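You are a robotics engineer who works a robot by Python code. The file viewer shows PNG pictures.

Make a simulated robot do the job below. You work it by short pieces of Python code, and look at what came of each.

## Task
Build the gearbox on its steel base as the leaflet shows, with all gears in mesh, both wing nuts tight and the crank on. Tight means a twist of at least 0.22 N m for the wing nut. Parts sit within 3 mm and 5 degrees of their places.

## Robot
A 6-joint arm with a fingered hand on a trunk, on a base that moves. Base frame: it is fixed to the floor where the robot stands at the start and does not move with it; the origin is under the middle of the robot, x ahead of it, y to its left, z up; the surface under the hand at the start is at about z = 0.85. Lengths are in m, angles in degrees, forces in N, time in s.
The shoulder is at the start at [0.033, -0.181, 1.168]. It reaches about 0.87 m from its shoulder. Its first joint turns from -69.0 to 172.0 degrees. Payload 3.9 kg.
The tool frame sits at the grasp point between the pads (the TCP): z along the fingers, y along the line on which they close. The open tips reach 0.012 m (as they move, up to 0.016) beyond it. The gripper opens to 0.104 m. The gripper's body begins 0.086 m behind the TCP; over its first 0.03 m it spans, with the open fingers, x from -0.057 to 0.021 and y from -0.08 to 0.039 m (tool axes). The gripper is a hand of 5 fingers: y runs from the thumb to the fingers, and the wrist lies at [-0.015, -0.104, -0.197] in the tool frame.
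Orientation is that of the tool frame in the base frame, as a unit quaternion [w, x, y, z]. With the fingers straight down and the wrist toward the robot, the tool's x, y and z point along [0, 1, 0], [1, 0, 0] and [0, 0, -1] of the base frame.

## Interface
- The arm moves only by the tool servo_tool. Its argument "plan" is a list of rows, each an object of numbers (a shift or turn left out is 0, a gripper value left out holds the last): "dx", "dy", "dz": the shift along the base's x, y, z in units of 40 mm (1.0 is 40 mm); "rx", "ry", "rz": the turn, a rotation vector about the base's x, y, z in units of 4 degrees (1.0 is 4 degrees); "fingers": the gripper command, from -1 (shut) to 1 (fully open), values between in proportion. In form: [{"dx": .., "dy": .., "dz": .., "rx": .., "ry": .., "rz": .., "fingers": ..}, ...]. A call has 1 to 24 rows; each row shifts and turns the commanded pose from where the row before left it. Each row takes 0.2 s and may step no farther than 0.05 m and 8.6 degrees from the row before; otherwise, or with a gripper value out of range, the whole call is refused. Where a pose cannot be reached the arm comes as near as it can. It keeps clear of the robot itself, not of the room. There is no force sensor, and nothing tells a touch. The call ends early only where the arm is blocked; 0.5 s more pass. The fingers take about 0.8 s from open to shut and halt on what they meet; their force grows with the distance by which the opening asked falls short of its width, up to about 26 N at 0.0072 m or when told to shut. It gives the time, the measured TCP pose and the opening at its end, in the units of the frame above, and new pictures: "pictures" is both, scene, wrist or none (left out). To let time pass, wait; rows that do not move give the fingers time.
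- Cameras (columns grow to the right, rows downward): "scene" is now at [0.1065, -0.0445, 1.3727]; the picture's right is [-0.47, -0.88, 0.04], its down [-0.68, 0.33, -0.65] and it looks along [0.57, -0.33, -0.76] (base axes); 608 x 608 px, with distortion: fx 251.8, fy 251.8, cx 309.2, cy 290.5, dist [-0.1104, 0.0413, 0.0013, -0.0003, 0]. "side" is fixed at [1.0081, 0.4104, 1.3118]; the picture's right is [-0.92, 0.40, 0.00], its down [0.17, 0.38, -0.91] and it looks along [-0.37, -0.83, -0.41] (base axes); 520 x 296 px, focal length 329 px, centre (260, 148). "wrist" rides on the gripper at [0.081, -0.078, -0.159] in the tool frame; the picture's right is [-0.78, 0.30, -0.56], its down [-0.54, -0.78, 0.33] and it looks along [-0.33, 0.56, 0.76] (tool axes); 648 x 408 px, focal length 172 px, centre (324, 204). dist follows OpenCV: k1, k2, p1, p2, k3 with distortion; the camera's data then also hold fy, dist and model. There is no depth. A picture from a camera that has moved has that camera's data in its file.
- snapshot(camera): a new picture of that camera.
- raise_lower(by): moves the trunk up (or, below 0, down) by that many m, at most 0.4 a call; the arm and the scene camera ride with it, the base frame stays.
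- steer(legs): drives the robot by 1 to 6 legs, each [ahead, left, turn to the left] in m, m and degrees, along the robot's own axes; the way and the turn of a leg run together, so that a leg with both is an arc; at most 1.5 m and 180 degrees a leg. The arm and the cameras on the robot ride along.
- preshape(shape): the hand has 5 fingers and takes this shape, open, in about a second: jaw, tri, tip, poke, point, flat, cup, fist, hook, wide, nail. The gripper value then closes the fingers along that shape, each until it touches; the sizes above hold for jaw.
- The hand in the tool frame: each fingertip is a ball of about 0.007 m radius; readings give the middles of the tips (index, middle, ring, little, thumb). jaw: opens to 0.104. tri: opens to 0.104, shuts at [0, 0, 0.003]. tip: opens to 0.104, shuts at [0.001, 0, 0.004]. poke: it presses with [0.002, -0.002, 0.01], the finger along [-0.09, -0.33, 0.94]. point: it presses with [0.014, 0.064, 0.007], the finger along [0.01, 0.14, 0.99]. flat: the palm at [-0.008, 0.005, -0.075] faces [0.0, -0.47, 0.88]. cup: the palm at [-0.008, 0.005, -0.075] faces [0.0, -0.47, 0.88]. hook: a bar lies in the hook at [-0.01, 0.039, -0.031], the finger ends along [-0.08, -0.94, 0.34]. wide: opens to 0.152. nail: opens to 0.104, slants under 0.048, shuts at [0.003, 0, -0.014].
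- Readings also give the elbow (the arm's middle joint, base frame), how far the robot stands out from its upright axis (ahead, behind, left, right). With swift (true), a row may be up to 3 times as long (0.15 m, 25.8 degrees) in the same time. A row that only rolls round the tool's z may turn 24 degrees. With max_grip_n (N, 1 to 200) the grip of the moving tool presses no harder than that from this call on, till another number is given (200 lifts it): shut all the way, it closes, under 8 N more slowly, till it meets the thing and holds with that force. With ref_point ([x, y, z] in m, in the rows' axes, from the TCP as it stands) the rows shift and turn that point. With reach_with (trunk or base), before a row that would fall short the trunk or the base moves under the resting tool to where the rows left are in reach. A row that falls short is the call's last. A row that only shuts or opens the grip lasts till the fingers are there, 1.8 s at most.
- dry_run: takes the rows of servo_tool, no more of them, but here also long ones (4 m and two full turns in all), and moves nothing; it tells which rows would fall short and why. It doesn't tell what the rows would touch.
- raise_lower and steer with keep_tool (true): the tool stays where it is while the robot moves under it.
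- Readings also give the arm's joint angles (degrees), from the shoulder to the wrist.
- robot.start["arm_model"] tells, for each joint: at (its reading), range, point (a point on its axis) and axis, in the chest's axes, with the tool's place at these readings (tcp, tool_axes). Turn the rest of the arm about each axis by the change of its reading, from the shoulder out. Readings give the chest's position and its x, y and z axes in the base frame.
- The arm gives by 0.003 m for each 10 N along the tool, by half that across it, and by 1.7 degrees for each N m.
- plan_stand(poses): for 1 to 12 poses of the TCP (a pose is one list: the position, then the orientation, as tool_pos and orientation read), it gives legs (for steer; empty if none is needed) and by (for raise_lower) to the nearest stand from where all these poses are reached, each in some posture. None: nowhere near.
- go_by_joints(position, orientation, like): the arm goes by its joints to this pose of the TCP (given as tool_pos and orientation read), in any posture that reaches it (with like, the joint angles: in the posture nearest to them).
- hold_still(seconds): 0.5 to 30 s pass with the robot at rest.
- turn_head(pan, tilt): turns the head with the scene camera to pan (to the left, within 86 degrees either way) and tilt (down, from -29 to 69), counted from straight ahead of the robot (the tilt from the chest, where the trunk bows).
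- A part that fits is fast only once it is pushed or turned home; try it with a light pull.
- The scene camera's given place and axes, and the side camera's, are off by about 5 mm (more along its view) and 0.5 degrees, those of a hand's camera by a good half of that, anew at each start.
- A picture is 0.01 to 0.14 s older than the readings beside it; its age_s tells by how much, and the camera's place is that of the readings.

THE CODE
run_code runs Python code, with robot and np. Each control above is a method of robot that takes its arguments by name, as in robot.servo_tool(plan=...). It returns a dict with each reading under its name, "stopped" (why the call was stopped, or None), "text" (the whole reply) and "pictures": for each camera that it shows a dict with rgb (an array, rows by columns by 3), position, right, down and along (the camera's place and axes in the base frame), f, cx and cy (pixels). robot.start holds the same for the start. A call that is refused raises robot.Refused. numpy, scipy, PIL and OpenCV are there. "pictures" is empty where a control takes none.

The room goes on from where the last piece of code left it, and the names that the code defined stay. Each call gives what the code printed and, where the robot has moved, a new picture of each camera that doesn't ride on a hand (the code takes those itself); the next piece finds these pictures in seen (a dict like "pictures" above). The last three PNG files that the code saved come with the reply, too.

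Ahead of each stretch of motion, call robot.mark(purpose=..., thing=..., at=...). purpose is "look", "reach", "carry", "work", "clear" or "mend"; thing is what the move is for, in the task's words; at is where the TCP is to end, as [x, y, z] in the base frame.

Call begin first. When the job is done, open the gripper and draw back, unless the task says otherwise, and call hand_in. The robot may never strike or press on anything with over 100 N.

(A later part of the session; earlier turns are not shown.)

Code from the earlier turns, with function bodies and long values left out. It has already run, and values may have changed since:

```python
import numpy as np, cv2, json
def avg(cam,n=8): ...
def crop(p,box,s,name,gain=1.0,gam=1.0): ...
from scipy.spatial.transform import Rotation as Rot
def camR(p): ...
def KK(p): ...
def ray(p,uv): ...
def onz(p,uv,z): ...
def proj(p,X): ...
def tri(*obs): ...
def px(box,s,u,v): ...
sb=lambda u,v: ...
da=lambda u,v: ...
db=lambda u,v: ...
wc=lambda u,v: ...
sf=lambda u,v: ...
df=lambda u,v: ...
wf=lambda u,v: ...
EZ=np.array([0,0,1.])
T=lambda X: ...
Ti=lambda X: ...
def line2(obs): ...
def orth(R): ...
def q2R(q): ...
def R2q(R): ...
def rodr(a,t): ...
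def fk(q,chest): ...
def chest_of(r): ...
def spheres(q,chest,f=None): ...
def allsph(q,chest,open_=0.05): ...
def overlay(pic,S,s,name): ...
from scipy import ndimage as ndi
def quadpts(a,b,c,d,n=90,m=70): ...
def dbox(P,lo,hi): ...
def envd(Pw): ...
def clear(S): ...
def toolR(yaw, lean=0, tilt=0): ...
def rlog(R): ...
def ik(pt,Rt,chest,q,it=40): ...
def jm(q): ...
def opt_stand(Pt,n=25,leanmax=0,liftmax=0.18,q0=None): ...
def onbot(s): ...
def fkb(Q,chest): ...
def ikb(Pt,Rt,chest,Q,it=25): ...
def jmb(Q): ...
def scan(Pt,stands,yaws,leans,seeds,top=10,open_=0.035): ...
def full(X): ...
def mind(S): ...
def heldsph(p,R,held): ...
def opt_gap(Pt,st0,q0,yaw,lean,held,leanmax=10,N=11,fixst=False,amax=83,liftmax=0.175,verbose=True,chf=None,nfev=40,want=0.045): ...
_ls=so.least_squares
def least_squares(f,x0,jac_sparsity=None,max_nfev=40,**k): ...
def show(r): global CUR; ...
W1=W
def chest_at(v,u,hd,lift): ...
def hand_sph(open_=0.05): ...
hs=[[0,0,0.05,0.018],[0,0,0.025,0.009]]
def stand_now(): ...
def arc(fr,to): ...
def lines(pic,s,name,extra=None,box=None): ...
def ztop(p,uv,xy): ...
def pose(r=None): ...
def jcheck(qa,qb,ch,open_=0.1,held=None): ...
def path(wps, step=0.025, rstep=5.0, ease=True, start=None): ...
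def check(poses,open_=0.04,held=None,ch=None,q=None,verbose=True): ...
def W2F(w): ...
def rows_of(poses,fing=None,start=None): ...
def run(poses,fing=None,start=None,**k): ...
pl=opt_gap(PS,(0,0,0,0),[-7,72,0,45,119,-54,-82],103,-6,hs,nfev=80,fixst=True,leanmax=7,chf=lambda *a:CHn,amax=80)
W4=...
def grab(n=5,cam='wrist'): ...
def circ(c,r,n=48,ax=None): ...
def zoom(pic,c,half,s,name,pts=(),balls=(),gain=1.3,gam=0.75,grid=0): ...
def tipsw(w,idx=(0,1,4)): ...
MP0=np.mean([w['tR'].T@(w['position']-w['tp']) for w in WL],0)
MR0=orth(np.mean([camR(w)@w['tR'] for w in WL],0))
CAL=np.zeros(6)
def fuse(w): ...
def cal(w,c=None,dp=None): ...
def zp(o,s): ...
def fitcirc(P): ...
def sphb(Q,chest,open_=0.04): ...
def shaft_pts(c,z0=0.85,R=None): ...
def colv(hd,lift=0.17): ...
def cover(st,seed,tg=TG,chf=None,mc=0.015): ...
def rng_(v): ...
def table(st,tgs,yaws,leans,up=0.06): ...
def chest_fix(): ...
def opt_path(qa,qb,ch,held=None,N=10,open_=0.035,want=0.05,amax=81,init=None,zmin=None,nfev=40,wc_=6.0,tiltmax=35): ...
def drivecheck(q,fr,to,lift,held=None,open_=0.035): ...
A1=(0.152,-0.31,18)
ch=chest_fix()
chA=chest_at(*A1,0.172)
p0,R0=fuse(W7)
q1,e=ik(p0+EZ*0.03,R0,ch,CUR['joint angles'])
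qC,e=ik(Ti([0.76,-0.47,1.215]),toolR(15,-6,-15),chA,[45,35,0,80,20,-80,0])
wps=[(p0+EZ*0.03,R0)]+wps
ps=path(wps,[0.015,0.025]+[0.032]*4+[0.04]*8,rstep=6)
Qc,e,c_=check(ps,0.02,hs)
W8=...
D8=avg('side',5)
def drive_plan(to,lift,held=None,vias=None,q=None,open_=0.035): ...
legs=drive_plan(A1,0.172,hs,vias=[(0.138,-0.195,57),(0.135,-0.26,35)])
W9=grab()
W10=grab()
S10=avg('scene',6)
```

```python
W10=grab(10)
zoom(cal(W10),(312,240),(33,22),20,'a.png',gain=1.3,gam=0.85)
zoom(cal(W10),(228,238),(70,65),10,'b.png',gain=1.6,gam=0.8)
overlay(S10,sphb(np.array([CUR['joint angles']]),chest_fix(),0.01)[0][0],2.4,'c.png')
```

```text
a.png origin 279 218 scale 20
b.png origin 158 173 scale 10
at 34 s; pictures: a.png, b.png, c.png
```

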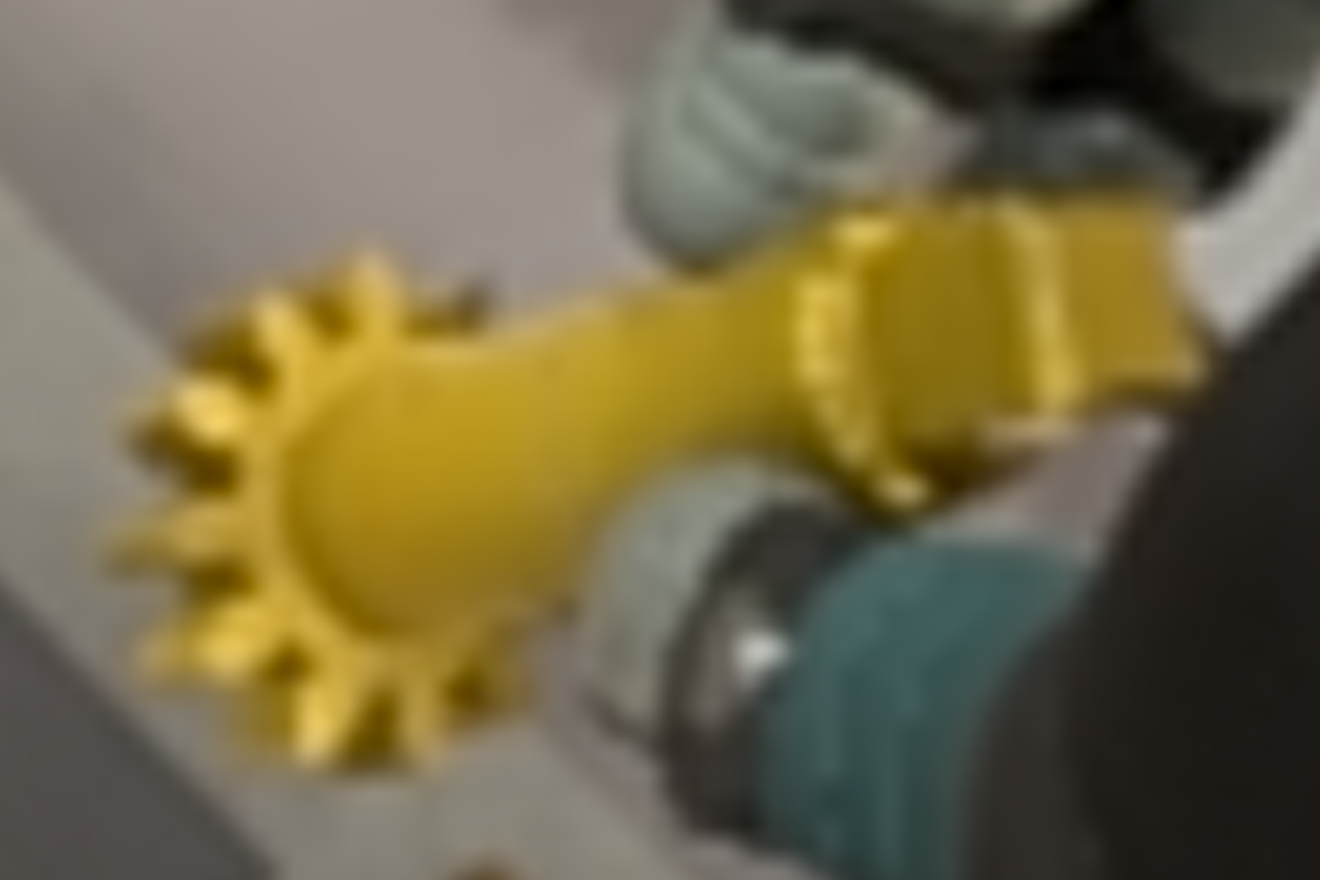

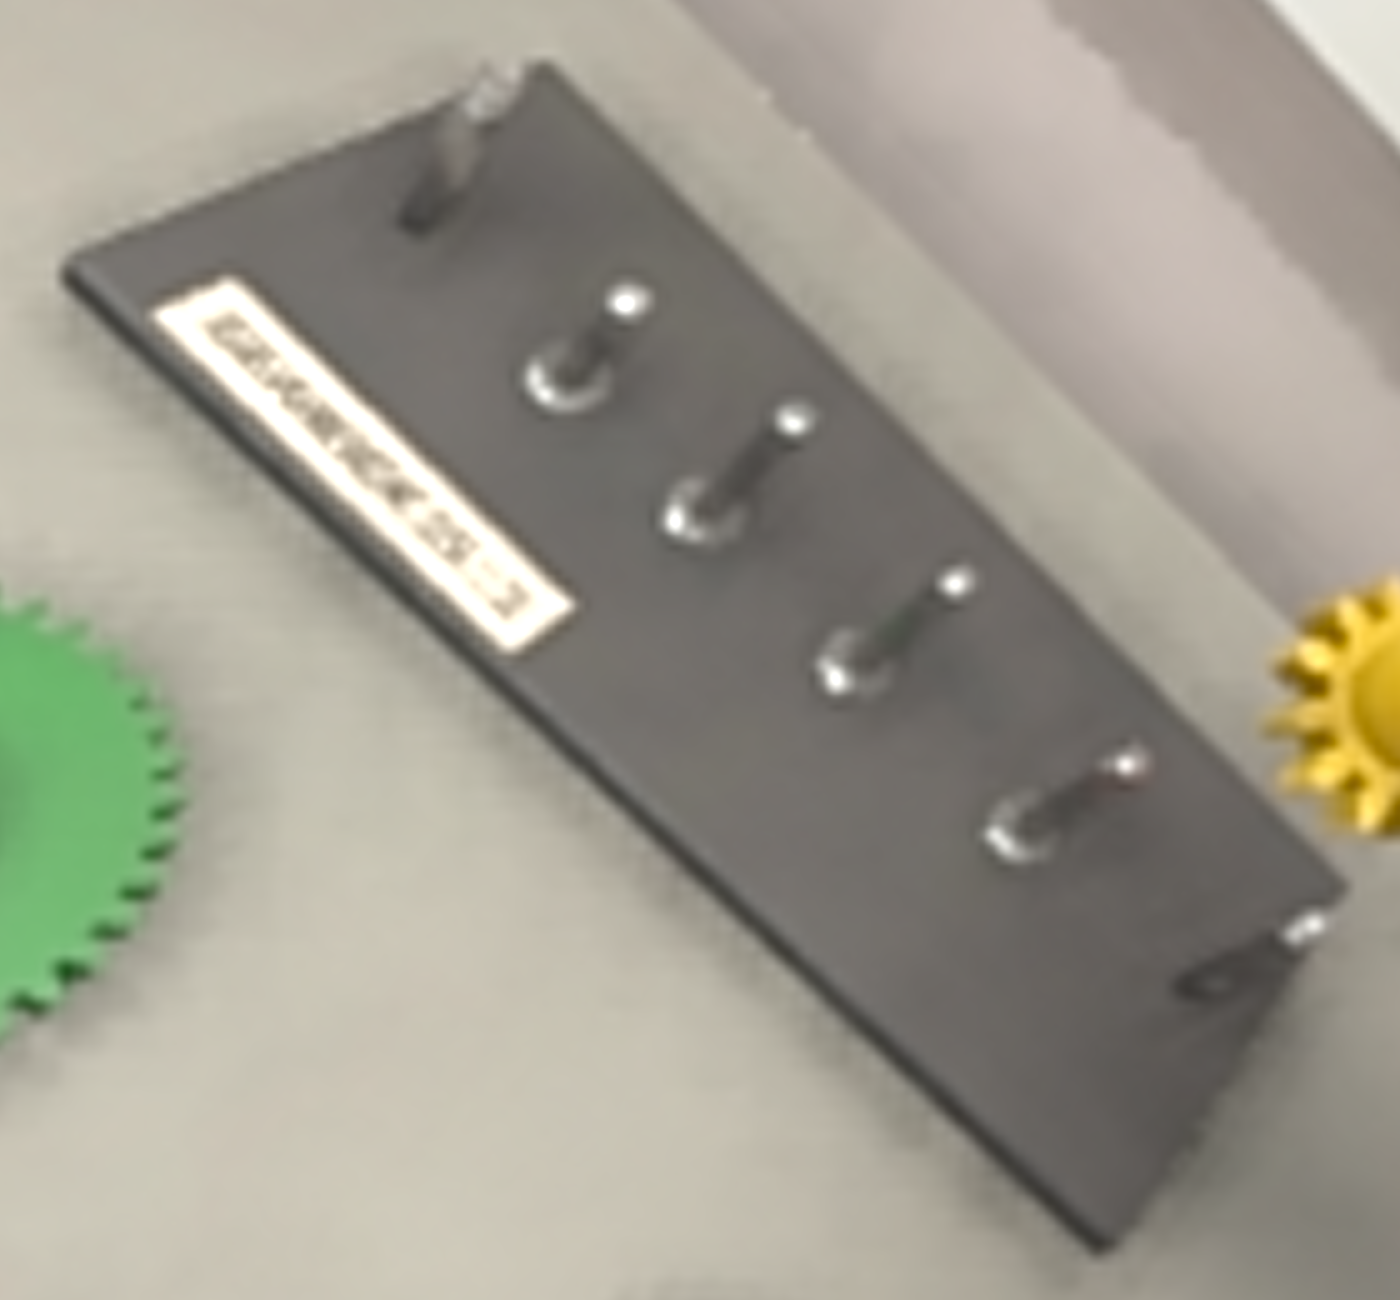

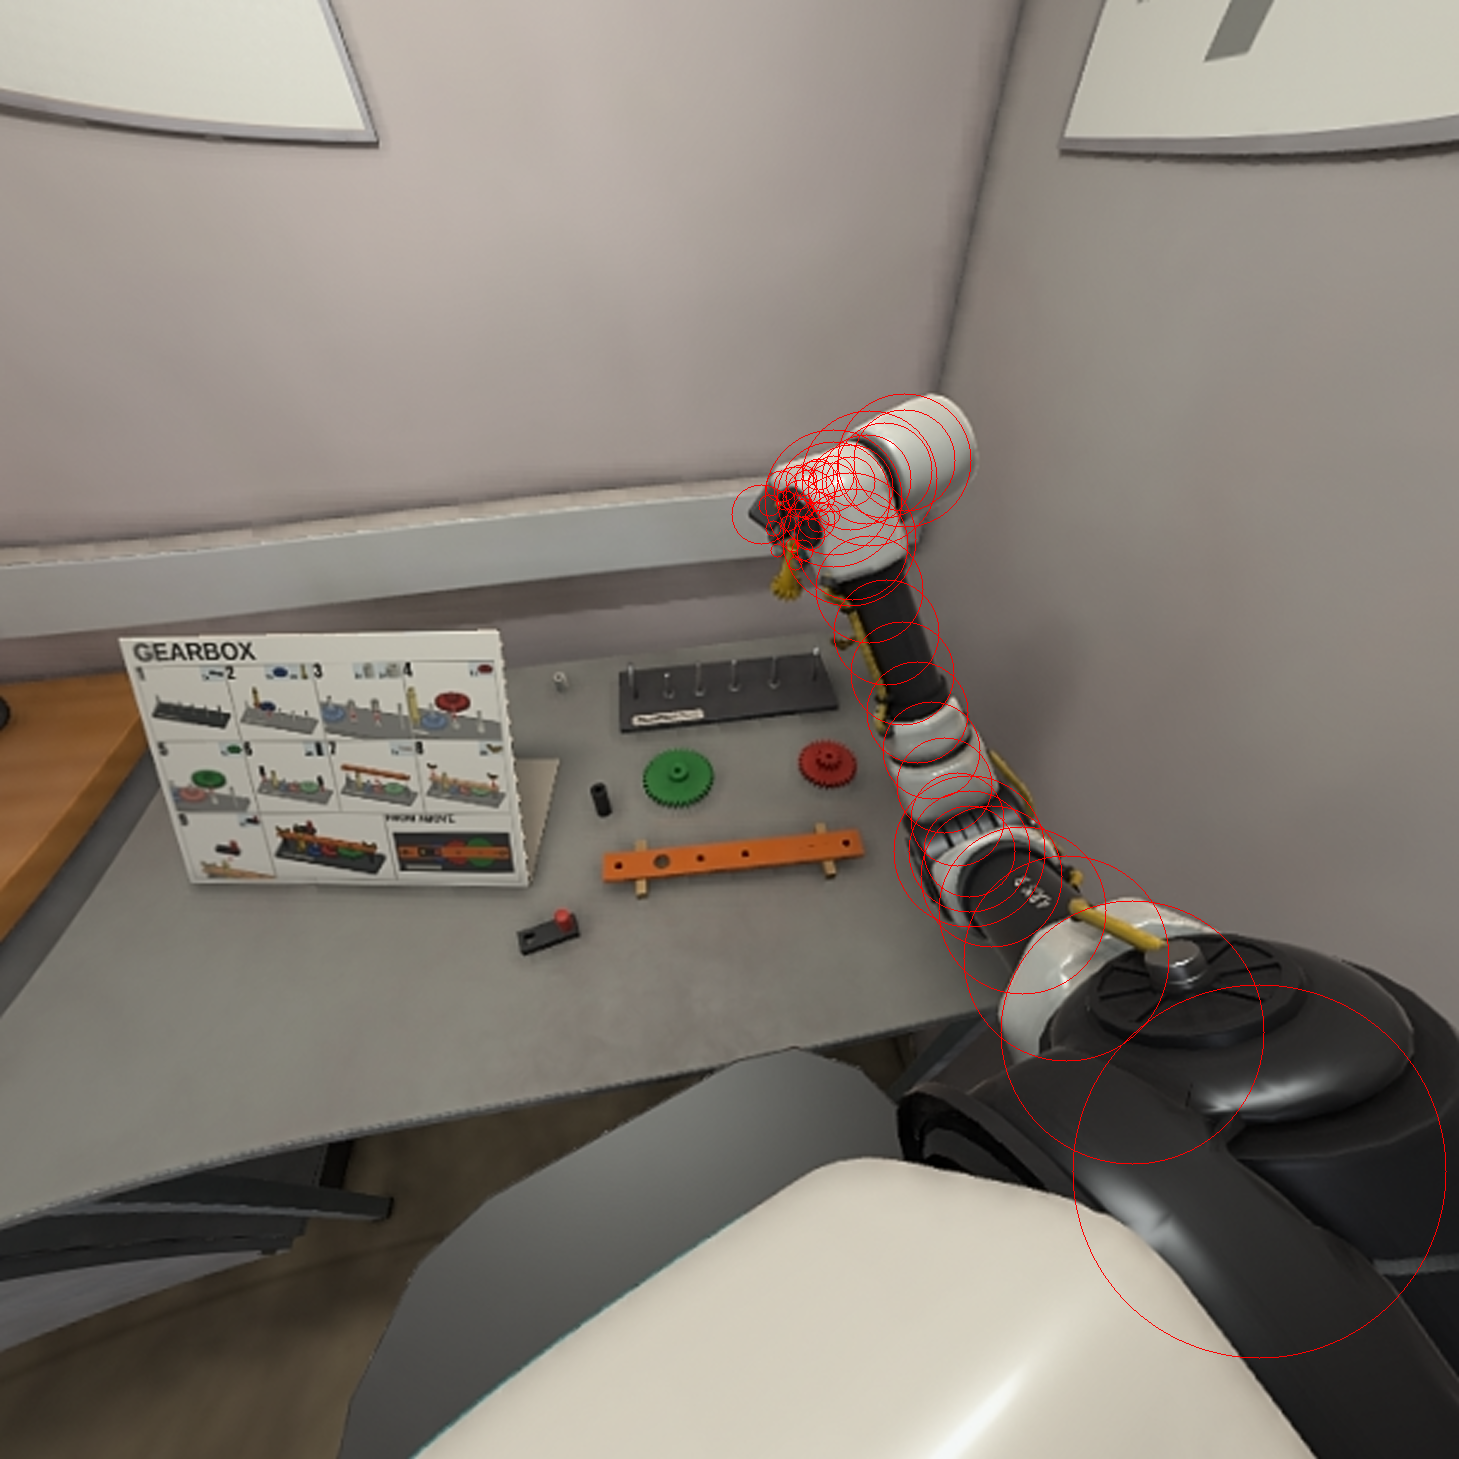

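```python
def pj(w,X):
    c=(np.atleast_2d(X)-w['position'])@np.array([w['right'],w['down'],w['along']]).T
    return np.c_[w['cx']+w['f']*c[:,0]/c[:,2],w['cy']+w['f']*c[:,1]/c[:,2]]
BP=dict(x=0.731,y=-0.643,yaw=np.radians(-106.7),z=0.862,L=0.318,W=0.118,t=0.012,la0=-0.147,la1=-0.045,lb0=-0.053,lb1=-0.034,s1=-0.1355,p2=-0.089,s6=0.1355,h2=0.035,h3=0.055,hs=0.07)
def B2W(P,bp=None):
    bp=bp or BP;c,s=np.cos(bp['yaw']),np.sin(bp['yaw']);return np.array(P,float)@np.array([[c,s,0],[-s,c,0],[0,0,1]])+[bp['x'],bp['y'],bp['z']]
def pina(k,bp=None):
    bp=bp or BP;return [None,bp['s1'],bp['p2'],bp['p2']+0.045,bp['p2']+0.0975,bp['p2']+0.1575,bp['s6']][k]
def pinh(k,bp=None):
    bp=bp or BP;return bp['hs'] if k in(1,6) else bp['h2'] if k==2 else bp['h3']
def pin(k,h=0,bp=None): return B2W([pina(k,bp),0,h],bp)
def bedges(bp):
    l,w,t=bp['L']/2,bp['W']/2,bp['t'];c=[(-l,-w),(l,-w),(l,w),(-l,w)];E=[]
    for z in (0,-t):
        for i in range(4):E.append([[*c[i],z],[*c[(i+1)%4],z]])
    c=[(bp['la0'],bp['lb0']),(bp['la1'],bp['lb0']),(bp['la1'],bp['lb1']),(bp['la0'],bp['lb1'])]
    for i in range(4):E.append([[*c[i],0],[*c[(i+1)%4],0]])
    return B2W(np.array(E),bp)
HM=np.zeros((408,648),np.uint8)
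cv2.fillPoly(HM,[np.array([(308,205),(335,180),(385,168),(490,238),(648,262),(648,408),(420,408),(378,290),(335,297),(290,310),(288,280),(298,250)])],1)
def measure(w,bp,rad=2.5):
    g=w['f32'].mean(2);hsv=w['f32'];sat=(hsv.max(2)-hsv.min(2))/(hsv.max(2)+10)
    bad=cv2.dilate(((sat>0.3)|(HM>0)).astype(np.uint8),np.ones((7,7),np.uint8))
    E=bedges(bp);out=[];cen=B2W([0,0,0],bp)
    for k,(a,b) in enumerate(E):
        if k<8:
            n=np.cross(b-a,EZ);vis=(w['position']-a)@n>0
            if vis!=(k>=4):continue
        A,B=pj(w,a)[0],pj(w,b)[0]
        if min((a-w['position'])@w['along'],(b-w['position'])@w['along'])<0.05:continue
        n=int(np.linalg.norm(B-A)/1.5)
        if n<3:continue
        d=(B-A)/np.linalg.norm(B-A);nn=np.array([-d[1],d[0]])
        inn=pj(w,(a+b)/2+np.cross(EZ,b-a)/np.linalg.norm(b-a)*0.003)[0]-pj(w,(a+b)/2)[0]
        if inn@nn>0:nn=-nn
        s=np.arange(-rad-1,rad+1.01,0.25);mg=min(0.3,2.5/np.linalg.norm(B-A))
        for t in np.linspace(mg,1-mg,min(n,60)):
            u=pj(w,a+(b-a)*t)[0]
            if not(6<u[0]<641 and 6<u[1]<401) or bad[int(u[1]+.5),int(u[0]+.5)]:continue
            P=u+s[:,None]*nn;pr=ndi.map_coordinates(g,[P[:,1],P[:,0]],order=1)
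            gr=(pr[4:]-pr[:-4])*(1 if k<8 else -1);ss=s[2:-2];i=gr.argmax()
            if gr[i]<10 or i<2 or i>len(gr)-3:continue
            j=slice(max(i-3,0),i+4);ww=np.maximum(gr[j]-0.5*gr[i],0);o=(ww*ss[j]).sum()/ww.sum()
            out.append((k,t,*(u+o*nn),*nn))
    return np.array(out)
VIEWS=[];CLICKS=[]   # clicks: (view index, function of bp giving the point, uv, sigma)
def BA(free=None,calfree=True,it=3,verbose=True,views=None):
    global CAL
    vs=list(range(len(VIEWS))) if views is None else views
    free=list(BP) if free is None else free
    pri=dict(BP0)
    for rep in range(it):
        M={i:measure(cal(VIEWS[i],dp=VIEWS[i].get('dp',np.zeros(6))),BP,3.0 if rep==0 else 1.5) for i in vs}
        x0=np.r_[[BP[k] for k in free],CAL,np.ravel([VIEWS[i].get('dp',np.zeros(6)) for i in vs])];nf=len(free)
        def res(x,split=False):
            bp=dict(BP);bp.update(zip(free,x[:nf]));c=x[nf:nf+6] if calfree else CAL;E=bedges(bp);r=[];rc=[]
            for j,i in enumerate(vs):
                dp=x[nf+6+6*j:nf+12+6*j];w=cal(VIEWS[i],c,dp);m=M[i]
                if len(m):
                    k=m[:,0].astype(int);X=E[k,0]+(E[k,1]-E[k,0])*m[:,1:2];e=((pj(w,X)-m[:,2:4])*m[:,4:6]).sum(1)
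                    cnt=np.bincount(k)[k];e=np.sign(e)*np.sqrt(np.log1p((e/0.35)**2))*0.35
                    r.append(e/0.2*np.sqrt(np.minimum(3/cnt,0.3)))
                for ci,f,uv,sg in CLICKS:
                    if ci==i:e=pj(w,f(bp))[0]-uv;r.append(e/sg);rc.append(e)
                r.append(dp/np.array([5e-4]*3+[1.3e-3]*3))
            w=cal(W4,c)
            for t,uv,sg in TIPS:r.append((pj(w,w['tR']@t+w['tp'])[0]-uv)/sg)
            r.append((x[nf:nf+6]-(0 if calfree else CAL))/np.array([2e-3]*3+[4e-3]*3))
            r.append(np.array([(bp[k]-pri[k])/0.01 for k in free]+[(bp['z']-bp['t']-0.85)/0.003]))
            return rc if split else np.concatenate(r)
        s=_ls(res,x0,x_scale=1e-3,diff_step=None,max_nfev=12);x=s.x
        BP.update(zip(free,x[:nf]))
        if calfree:CAL=x[nf:nf+6].copy()
        for j,i in enumerate(vs):VIEWS[i]['dp']=x[nf+6+6*j:nf+12+6*j].copy()
    if verbose:
        sd=np.sqrt(np.diag(np.linalg.inv(s.jac.T@s.jac)))
        print('cost %.1f'%s.cost,{k:'%.1f+-%.1f'%(BP[k]*1000,sd[i]*1000) for i,k in enumerate(free)});print('CAL',(CAL*1000).round(1),(sd[nf:nf+6]*1000).round(1),'n',[len(M[i]) for i in vs])
        print('dp',[(VIEWS[i]['dp']*1000).round(1).tolist() for i in vs[-3:]])
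        rc=res(x,True)
        if len(rc):print('click rms',np.sqrt(np.mean(np.square(rc))).round(2),np.round(rc[-10:],1).tolist())
BP0=dict(BP)
z=zp((280,185),11)
TIPS=[(np.array([0.0091,0.0284,0.0038]),np.array(z(447,318))-np.array([-0.55,0.83])*0.6,0.8),(np.array([-0.0089,0.0284,0.0036]),np.array(z(572,402))-np.array([-0.55,0.83])*0.6,0.8),(np.array([0,-0.029,0.0026]),np.array(z(340,848))+0.4,1.0)]
def basepts(bp=None):
    bp=bp or BP;E=bedges(bp)
    return [np.vstack([a+(b-a)*np.linspace(0,1,25)[:,None] for a,b in E[[0,1,2,3,8,9,10,11]]]),np.vstack([circ(pin(k,0.002,bp),0.008,16) for k in range(2,6)]+[circ(pin(k,0,bp),0.004,8) for k in(1,6)]),np.array([pin(k,pinh(k,bp),bp) for k in range(1,7)])]
z=zp((158,173),10);w=cal(W10)
C=[onz(w,z(*t),0.862) for t in [(65,262),(1112,1240),(1350,885),(545,60)]];print(C)
cc=np.mean(C,0);d=(C[1]+C[2]-C[0]-C[3])/2;BP.update(x=cc[0],y=cc[1],yaw=np.arctan2(d[1],d[0]),L=np.linalg.norm(d),W=np.linalg.norm((C[2]+C[3]-C[0]-C[1])/2))
def W2B(X,bp=None):
    bp=bp or BP;c,s=np.cos(bp['yaw']),np.sin(bp['yaw']);return (np.array(X)-[bp['x'],bp['y'],bp['z']])@np.array([[c,s,0],[-s,c,0],[0,0,1]]).T
lab=[W2B(onz(w,z(*t),0.862)) for t in [(150,312),(512,655),(577,604),(230,278)]];print(lab)
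BP.update(la0=(lab[0][0]+lab[3][0])/2,la1=(lab[1][0]+lab[2][0])/2,lb0=(lab[0][1]+lab[1][1])/2,lb1=(lab[2][1]+lab[3][1])/2)
print([W2B(onz(w,z(*t),0.864)) for t in [(418,218),(568,375),(705,510),(855,663),(1023,828),(1192,983)]])
BP0=dict(BP)
VIEWS+=[W10,W9,W1]
def addclicks(i,z,base={},top={},sg=0.4):
    for k,t in base.items():CLICKS.append((i,(lambda bp,k=k:pin(k,0 if k in(1,6) else 0.002,bp)),np.array(z(*t)),sg))
    for k,t in top.items():CLICKS.append((i,(lambda bp,k=k:pin(k,pinh(k,bp),bp)),np.array(z(*t)),sg*1.3))
addclicks(0,z,{1:(418,218),2:(568,375),3:(705,510),4:(855,663),5:(1023,828),6:(1192,983)},{2:(630,298),3:(795,415),4:(957,580),5:(1130,762),6:(1322,915),1:(508,72)})
BA()
zoom(cal(W10,dp=W10['dp']),(228,238),(70,65),10,'b.png',pts=basepts(),gain=1.6,gam=0.8)
```

```text
[array([ 0.7228, -0.4699,  0.862 ]), array([ 0.6323, -0.7716,  0.862 ]), array([ 0.7444, -0.8077,  0.862 ]), array([ 0.8366, -0.503 ,  0.862 ])]
[array([-0.141 , -0.0549,  0.    ]), array([-0.0384, -0.0554,  0.    ]), array([-0.0391, -0.0374,  0.    ]), array([-0.1406, -0.0383,  0.    ])]
[array([-0.1345,  0.0014,  0.002 ]), array([-0.0846, -0.0003,  0.002 ]), array([-0.0392, -0.0003,  0.002 ]), array([ 0.0135, -0.0014,  0.002 ]), array([ 0.0739, -0.0013,  0.002 ]), array([0.1359, 0.0009, 0.002 ])]
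cost 15.4 {'x': '731.1+-1.9', 'y': '-638.1+-1.7', 'yaw': '-1867.9+-3.3', 'z': '862.9+-2.2', 'L': '317.8+-1.5', 'W': '117.5+-1.2', 't': '11.4+-1.9', 'la0': '-140.3+-0.7', 'la1': '-39.3+-0.5', 'lb0': '-55.7+-0.4', 'lb1': '-38.6+-0.4', 's1': '-134.2+-0.9', 'p2': '-84.6+-0.5', 's6': '133.8+-1.1', 'h2': '40.9+-2.1', 'h3': '54.4+-1.4', 'hs': '66.3+-1.5'}
CAL [-0.4  1.  -0.3 -1.6 -1.5  0.8] [1.  1.1 1.5 3.1 3.2 3. ] n [218, 240, 12]
dp [[-0.2, -0.1, -0.1, -0.3, 0.5, 0.1], [0.3, 0.1, 0.1, 0.2, -0.6, -0.1], [-0.0, -0.0, 0.0, -0.0, 0.0, 0.0]]
click rms 0.37 [[0.2, -0.2], [0.5, -0.4], [0.3, -0.4], [-0.9, 0.3], [-0.1, 0.0], [-0.0, 0.1], [-0.2, 0.0], [0.1, -0.3], [0.7, 0.3], [-0.5, 0.2]]
b.png origin 158 173 scale 10
at 34 s; pictures: b.png
```

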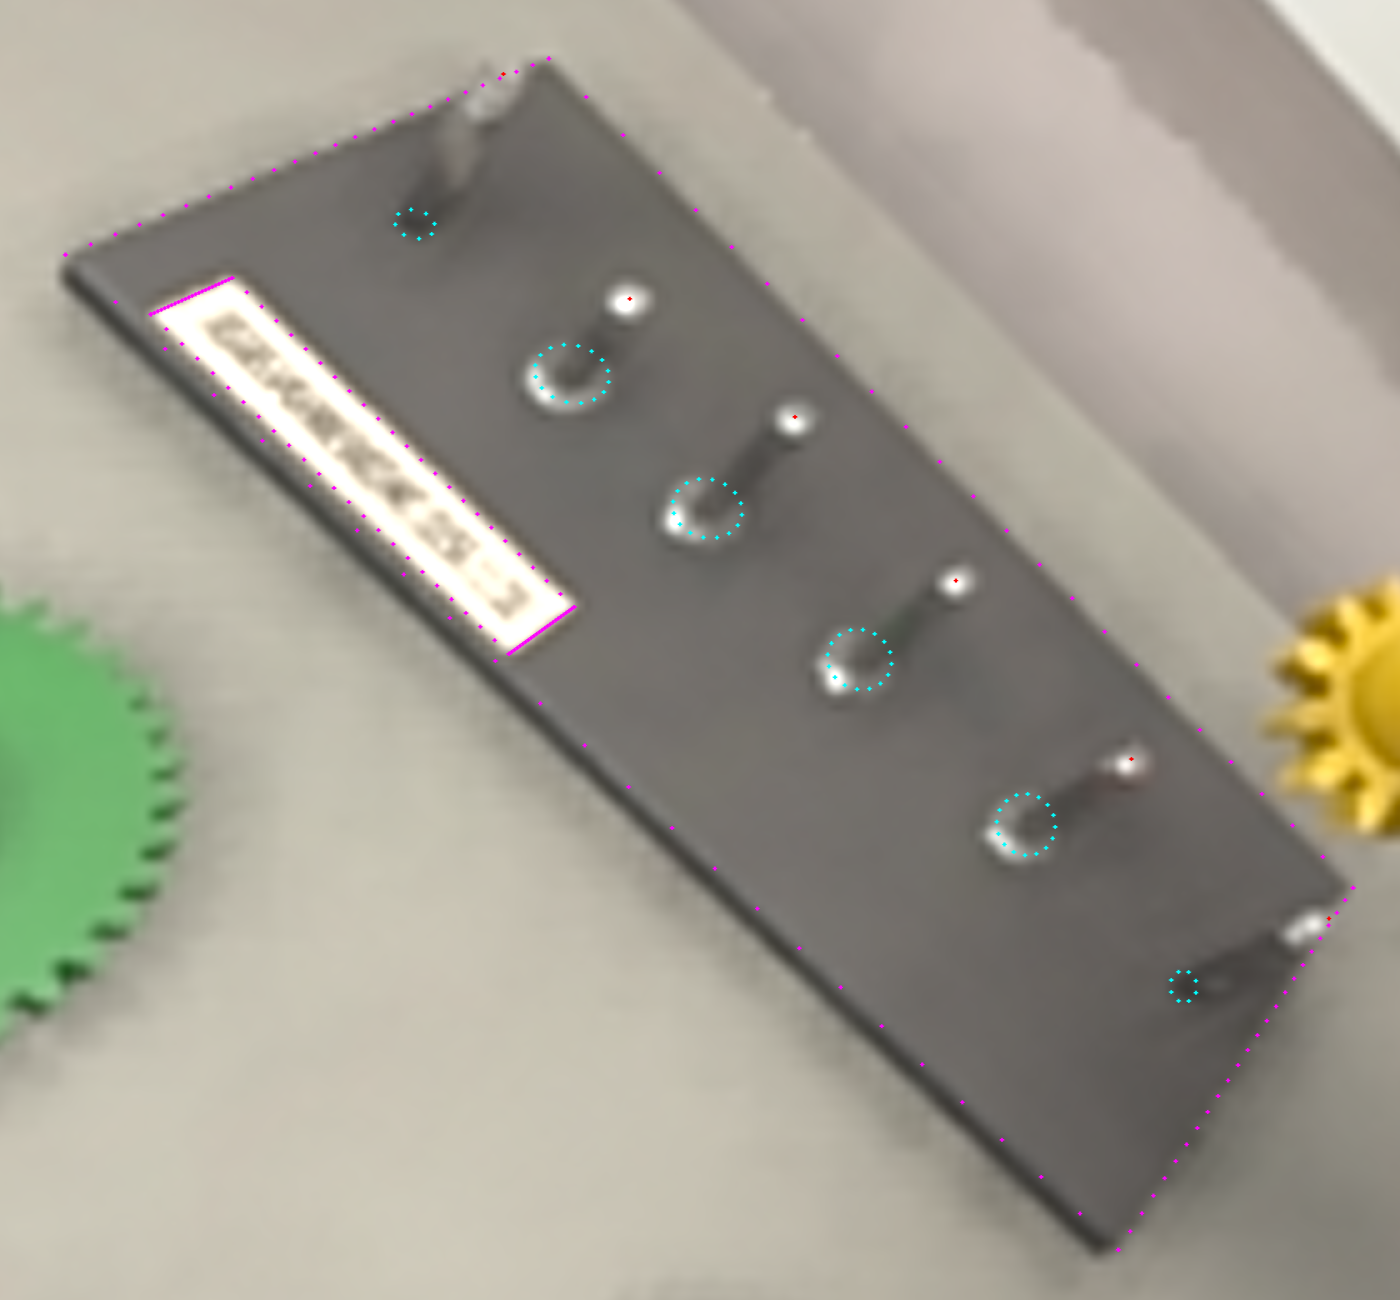

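```python
za=zp((279,218),20);zd=zp((450,55),9)
teethS=[(370,255),(265,295),(178,400),(165,530),(205,660),(308,760),(425,762)]
def toolcam(w=None):
    M=Rot.from_rotvec(CAL[3:]).as_matrix()@MR0
    q=dict(W10 if w is None else w);q.update(position=MP0+CAL[:3],right=M[0],down=M[1],along=M[2],tp=np.zeros(3),tR=np.eye(3));return q
def linedist(pic,uv,P,ax):
    o,v=ray(pic,uv);n=np.cross(v,ax);n/=np.linalg.norm(n);return (o-P)@n
def fitshaft(teeth,top,za,side=True):
    tc=toolcam()
    def res(x):
        b=x[:3];Rr=Rot.from_rotvec([x[3],x[4],0]).as_matrix();up=-Rr[:,2];r=[]
        for k,t in enumerate(teeth):
            a=x[5]-k*np.pi/6;r+=list((pj(tc,b+up*0.010+Rr@np.array([np.cos(a),np.sin(a),0])*0.0171)[0]-za(*t))/0.4)
        r+=list((pj(tc,b+up*x[6])[0]-za(*top))/0.3);r.append((x[6]-0.086)/0.0015)
        g=b+up*(0.0035-b[2])/up[2];r+=[(g[0]-0.0002)/0.0005,(g[1]-0.0012)/0.0008]
        if side:
            Pw=D8['tR']@b+D8['tp']+x[7]*np.array(D8['right']);uw=D8['tR']@up
            for t,s in (((428,350),1),((390,600),1),((352,860),1),((598,520),-1),((572,690),-1),((545,865),-1)):
                r.append((linedist(D8,zd(*t),Pw,uw)+s*x[8])/0.0003)
        r+=[x[7]/0.006,(abs(x[8])-0.008)/0.001]
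        return np.array(r)
    best=min((_ls(res,[-0.006,0,0.062,0,0,a,0.086,0,s],x_scale=[1e-3]*3+[.02,.02,.1,1e-3,1e-3,1e-3]) for a in np.arange(0,6.2,0.8) for s in(0.008,-0.008)),key=lambda s:s.cost)
    x=best.x;print('cost',best.cost,x,np.sqrt(np.diag(np.linalg.inv(best.jac.T@best.jac))),best.fun.round(1));return x
xs=fitshaft(teethS,(1120,300),za,False);xs=fitshaft(teethS,(1120,300),za)
print('tilt deg',np.degrees(xs[3:5]))
def upright(yaw,down_t):
    # tool orientation that puts the held part's axis (down_t, tool frame) straight down
    d=np.array(down_t)/np.linalg.norm(down_t);a=np.cross(d,[0,0,1]);s=np.linalg.norm(a)
    return toolR(yaw)@(rodr(a/s,np.arcsin(s)) if s>1e-9 else np.eye(3))
dS=Rot.from_rotvec([xs[3],xs[4],0]).as_matrix()[:,2];bS=xs[:3];print(dS,bS)
ch=chest_fix()
for yw in (-10,0,10,20,30):
    R=upright(yw,dS)
    for h in (0.002,0.06):
        q,e=ik(pin(2,h)-R@bS,R,ch,[45,6,0,62,8,-68,-15]);print(yw,h,q.round(),round(e,4),mind(sphb(q[None],ch,0.02)[0]).min().round(3))
```

```text
cost 2.2573167383928427 [ 0.0026  0.0009  0.063  -0.004   0.0438  1.0023  0.0863  0.      0.008 ] [0.0006 0.0006 0.0013 0.01   0.0108 0.0155 0.0014 0.006  0.001 ] [-0.1 -0.1 -0.7 -0.1  0.5 -0.6 -0.3  0.2  0.4  0.5 -0.2 -1.1  0.3  1.  -0.1 -0.2  0.2 -0.4 -0.7  0.   0. ]
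cost 4.392509361889703 [ 0.0029  0.0009  0.0627 -0.0038  0.0514  0.9957  0.0857 -0.0044  0.0091] [0.0005 0.0006 0.0013 0.0101 0.0098 0.0149 0.0014 0.0003 0.0001] [-0.3 -0.4 -0.9 -0.3  0.4 -0.7 -0.4  0.1  0.4  0.4 -0.1 -1.2  0.3  0.7  0.2  0.5 -0.2 -0.7 -0.7 -0.5 -0.2  0.5 -0.6  0.1  0.7 -0.7  1.1]
tilt deg [-0.2201  2.9447]
[0.0514 0.0038 0.9987] [0.0029 0.0009 0.0627]
-10 0.002 [ 49.  -4.   0.  49. -25. -67.  33.] 0.0 0.049
-10 0.06 [ 51.  -5.   0.  55. -23. -75.  29.] 0.0 0.059
0 0.002 [ 47.  -3.   0.  53. -17. -66.  20.] 0.0 0.063
0 0.06 [ 50.  -3.   0.  59. -16. -74.  18.] 0.0 0.067
10 0.002 [ 46.  -1.   0.  56.  -9. -65.   8.] 0.0 0.071
10 0.06 [ 49.  -1.   0.  62.  -8. -74.   7.] 0.0 0.075
20 0.002 [ 47.   1.   0.  57.  -0. -66.  -4.] 0.0 0.075
20 0.06 [ 49.   1.   0.  63.  -0. -75.  -4.] 0.0 0.075
30 0.002 [ 48.   3.   0.  56.   9. -67. -16.] 0.0 0.072
30 0.06 [ 50.   3.   0.  63.   8. -76. -15.] 0.0 0.072
at 34 s; pictures: none, as the robot has not moved
```

```python
RS=upright(15,dS)
tgt=pin(2,0.075)-RS@bS
p0,R0=fuse(W10)
ps=path([(tgt+EZ*0.05+(p0-tgt)*[0.2,0.2,0],RS),(tgt,RS)],[0.035,0.025],start=(p0,R0));Q,e,c_=check(ps,0.02,hs)
print(robot.dry_run(plan=rows_of(ps))['text'])
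if e<1e-3 and c_>0.03:
    run(ps,start=(p0,R0))
    W11=grab(8);VIEWS.append(W11);BA(it=3)
    w=cal(W11,dp=W11['dp']);zoom(w,proj(w,pin(2,0.03)),(60,55),11,'a.png',pts=basepts(),gain=1.6,gam=0.8)
    zoom(w,(312,240),(33,22),20,'b.png',gain=1.3,gam=0.85)
    crop(W11,(130,100,430,408),4,'c.png',1.2,0.85)
```

```text
rows 10 ikerr 0.0000 jm 15 maxdq 7 alpha -0..22 elb min 64 |j6| min 76 {'leaf': 0.087, 'duct': 0.077} end [ 50.  -0.   0.  64.  -4. -76.   1.]
every row is in reach
fingertips at the last pose, as now bent (base frame): [[0.766, -0.551, 0.994], [0.767, -0.569, 0.996], [0.751, -0.581, 1.066], [0.749, -0.593, 1.071], [0.742, -0.56, 0.996]]
t 37.0 stop None T [ 0.8757 -0.3394  0.9998] yaw 15.0 z [ 0.0068 -0.0523 -0.9986] w 0.0096 q [50.1, -0.3, 0.0, 63.7, -4.4, -76.6, 1.1]
  stand [ 0.156  -0.3127] 17.4 chest [0.0439, -0.3445, 1.2957] trunk [-0.397, 0.06] tips [[0.0089, 0.011, 0.0045], [-0.009, 0.0132, 0.0025], [-0.0254, -0.0036, -0.0659], [-0.0369, -0.0062, -0.0704], [-0.0007, -0.0114, 0.0025]]
  err mm [ 0.3 -1.5 -0.8] deg [-0.1   0.16 -0.03]
cost 23.8 {'x': '729.6+-1.1', 'y': '-639.4+-1.2', 'yaw': '-1866.4+-2.8', 'z': '863.9+-1.5', 'L': '317.0+-0.9', 'W': '117.6+-0.5', 't': '10.7+-1.0', 'la0': '-139.4+-0.5', 'la1': '-39.1+-0.3', 'lb0': '-55.3+-0.3', 'lb1': '-38.5+-0.2', 's1': '-133.8+-0.8', 'p2': '-84.7+-0.5', 's6': '133.4+-1.0', 'h2': '40.8+-2.0', 'h3': '54.4+-1.3', 'hs': '66.2+-1.4'}
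CAL [ 0.4  1.  -0.3  0.4 -4.2  3.6] [0.9 1.  1.3 2.4 2.1 2.2] n [218, 240, 12, 273]
dp [[0.2, 0.0, 0.0, 0.1, -0.4, 0.3], [-0.0, -0.0, 0.0, -0.0, 0.0, 0.0], [0.2, 0.2, 0.1, -0.4, -0.2, -0.6]]
click rms 0.36 [[0.2, -0.2], [0.4, -0.4], [0.3, -0.3], [-0.9, 0.3], [-0.1, -0.0], [-0.0, 0.2], [-0.1, 0.1], [0.2, -0.2], [0.7, 0.4], [-0.4, 0.2]]
a.png origin 221 192 scale 11
b.png origin 279 218 scale 20
at 37 s; pictures: scene, side, a.png, b.png, c.png
```

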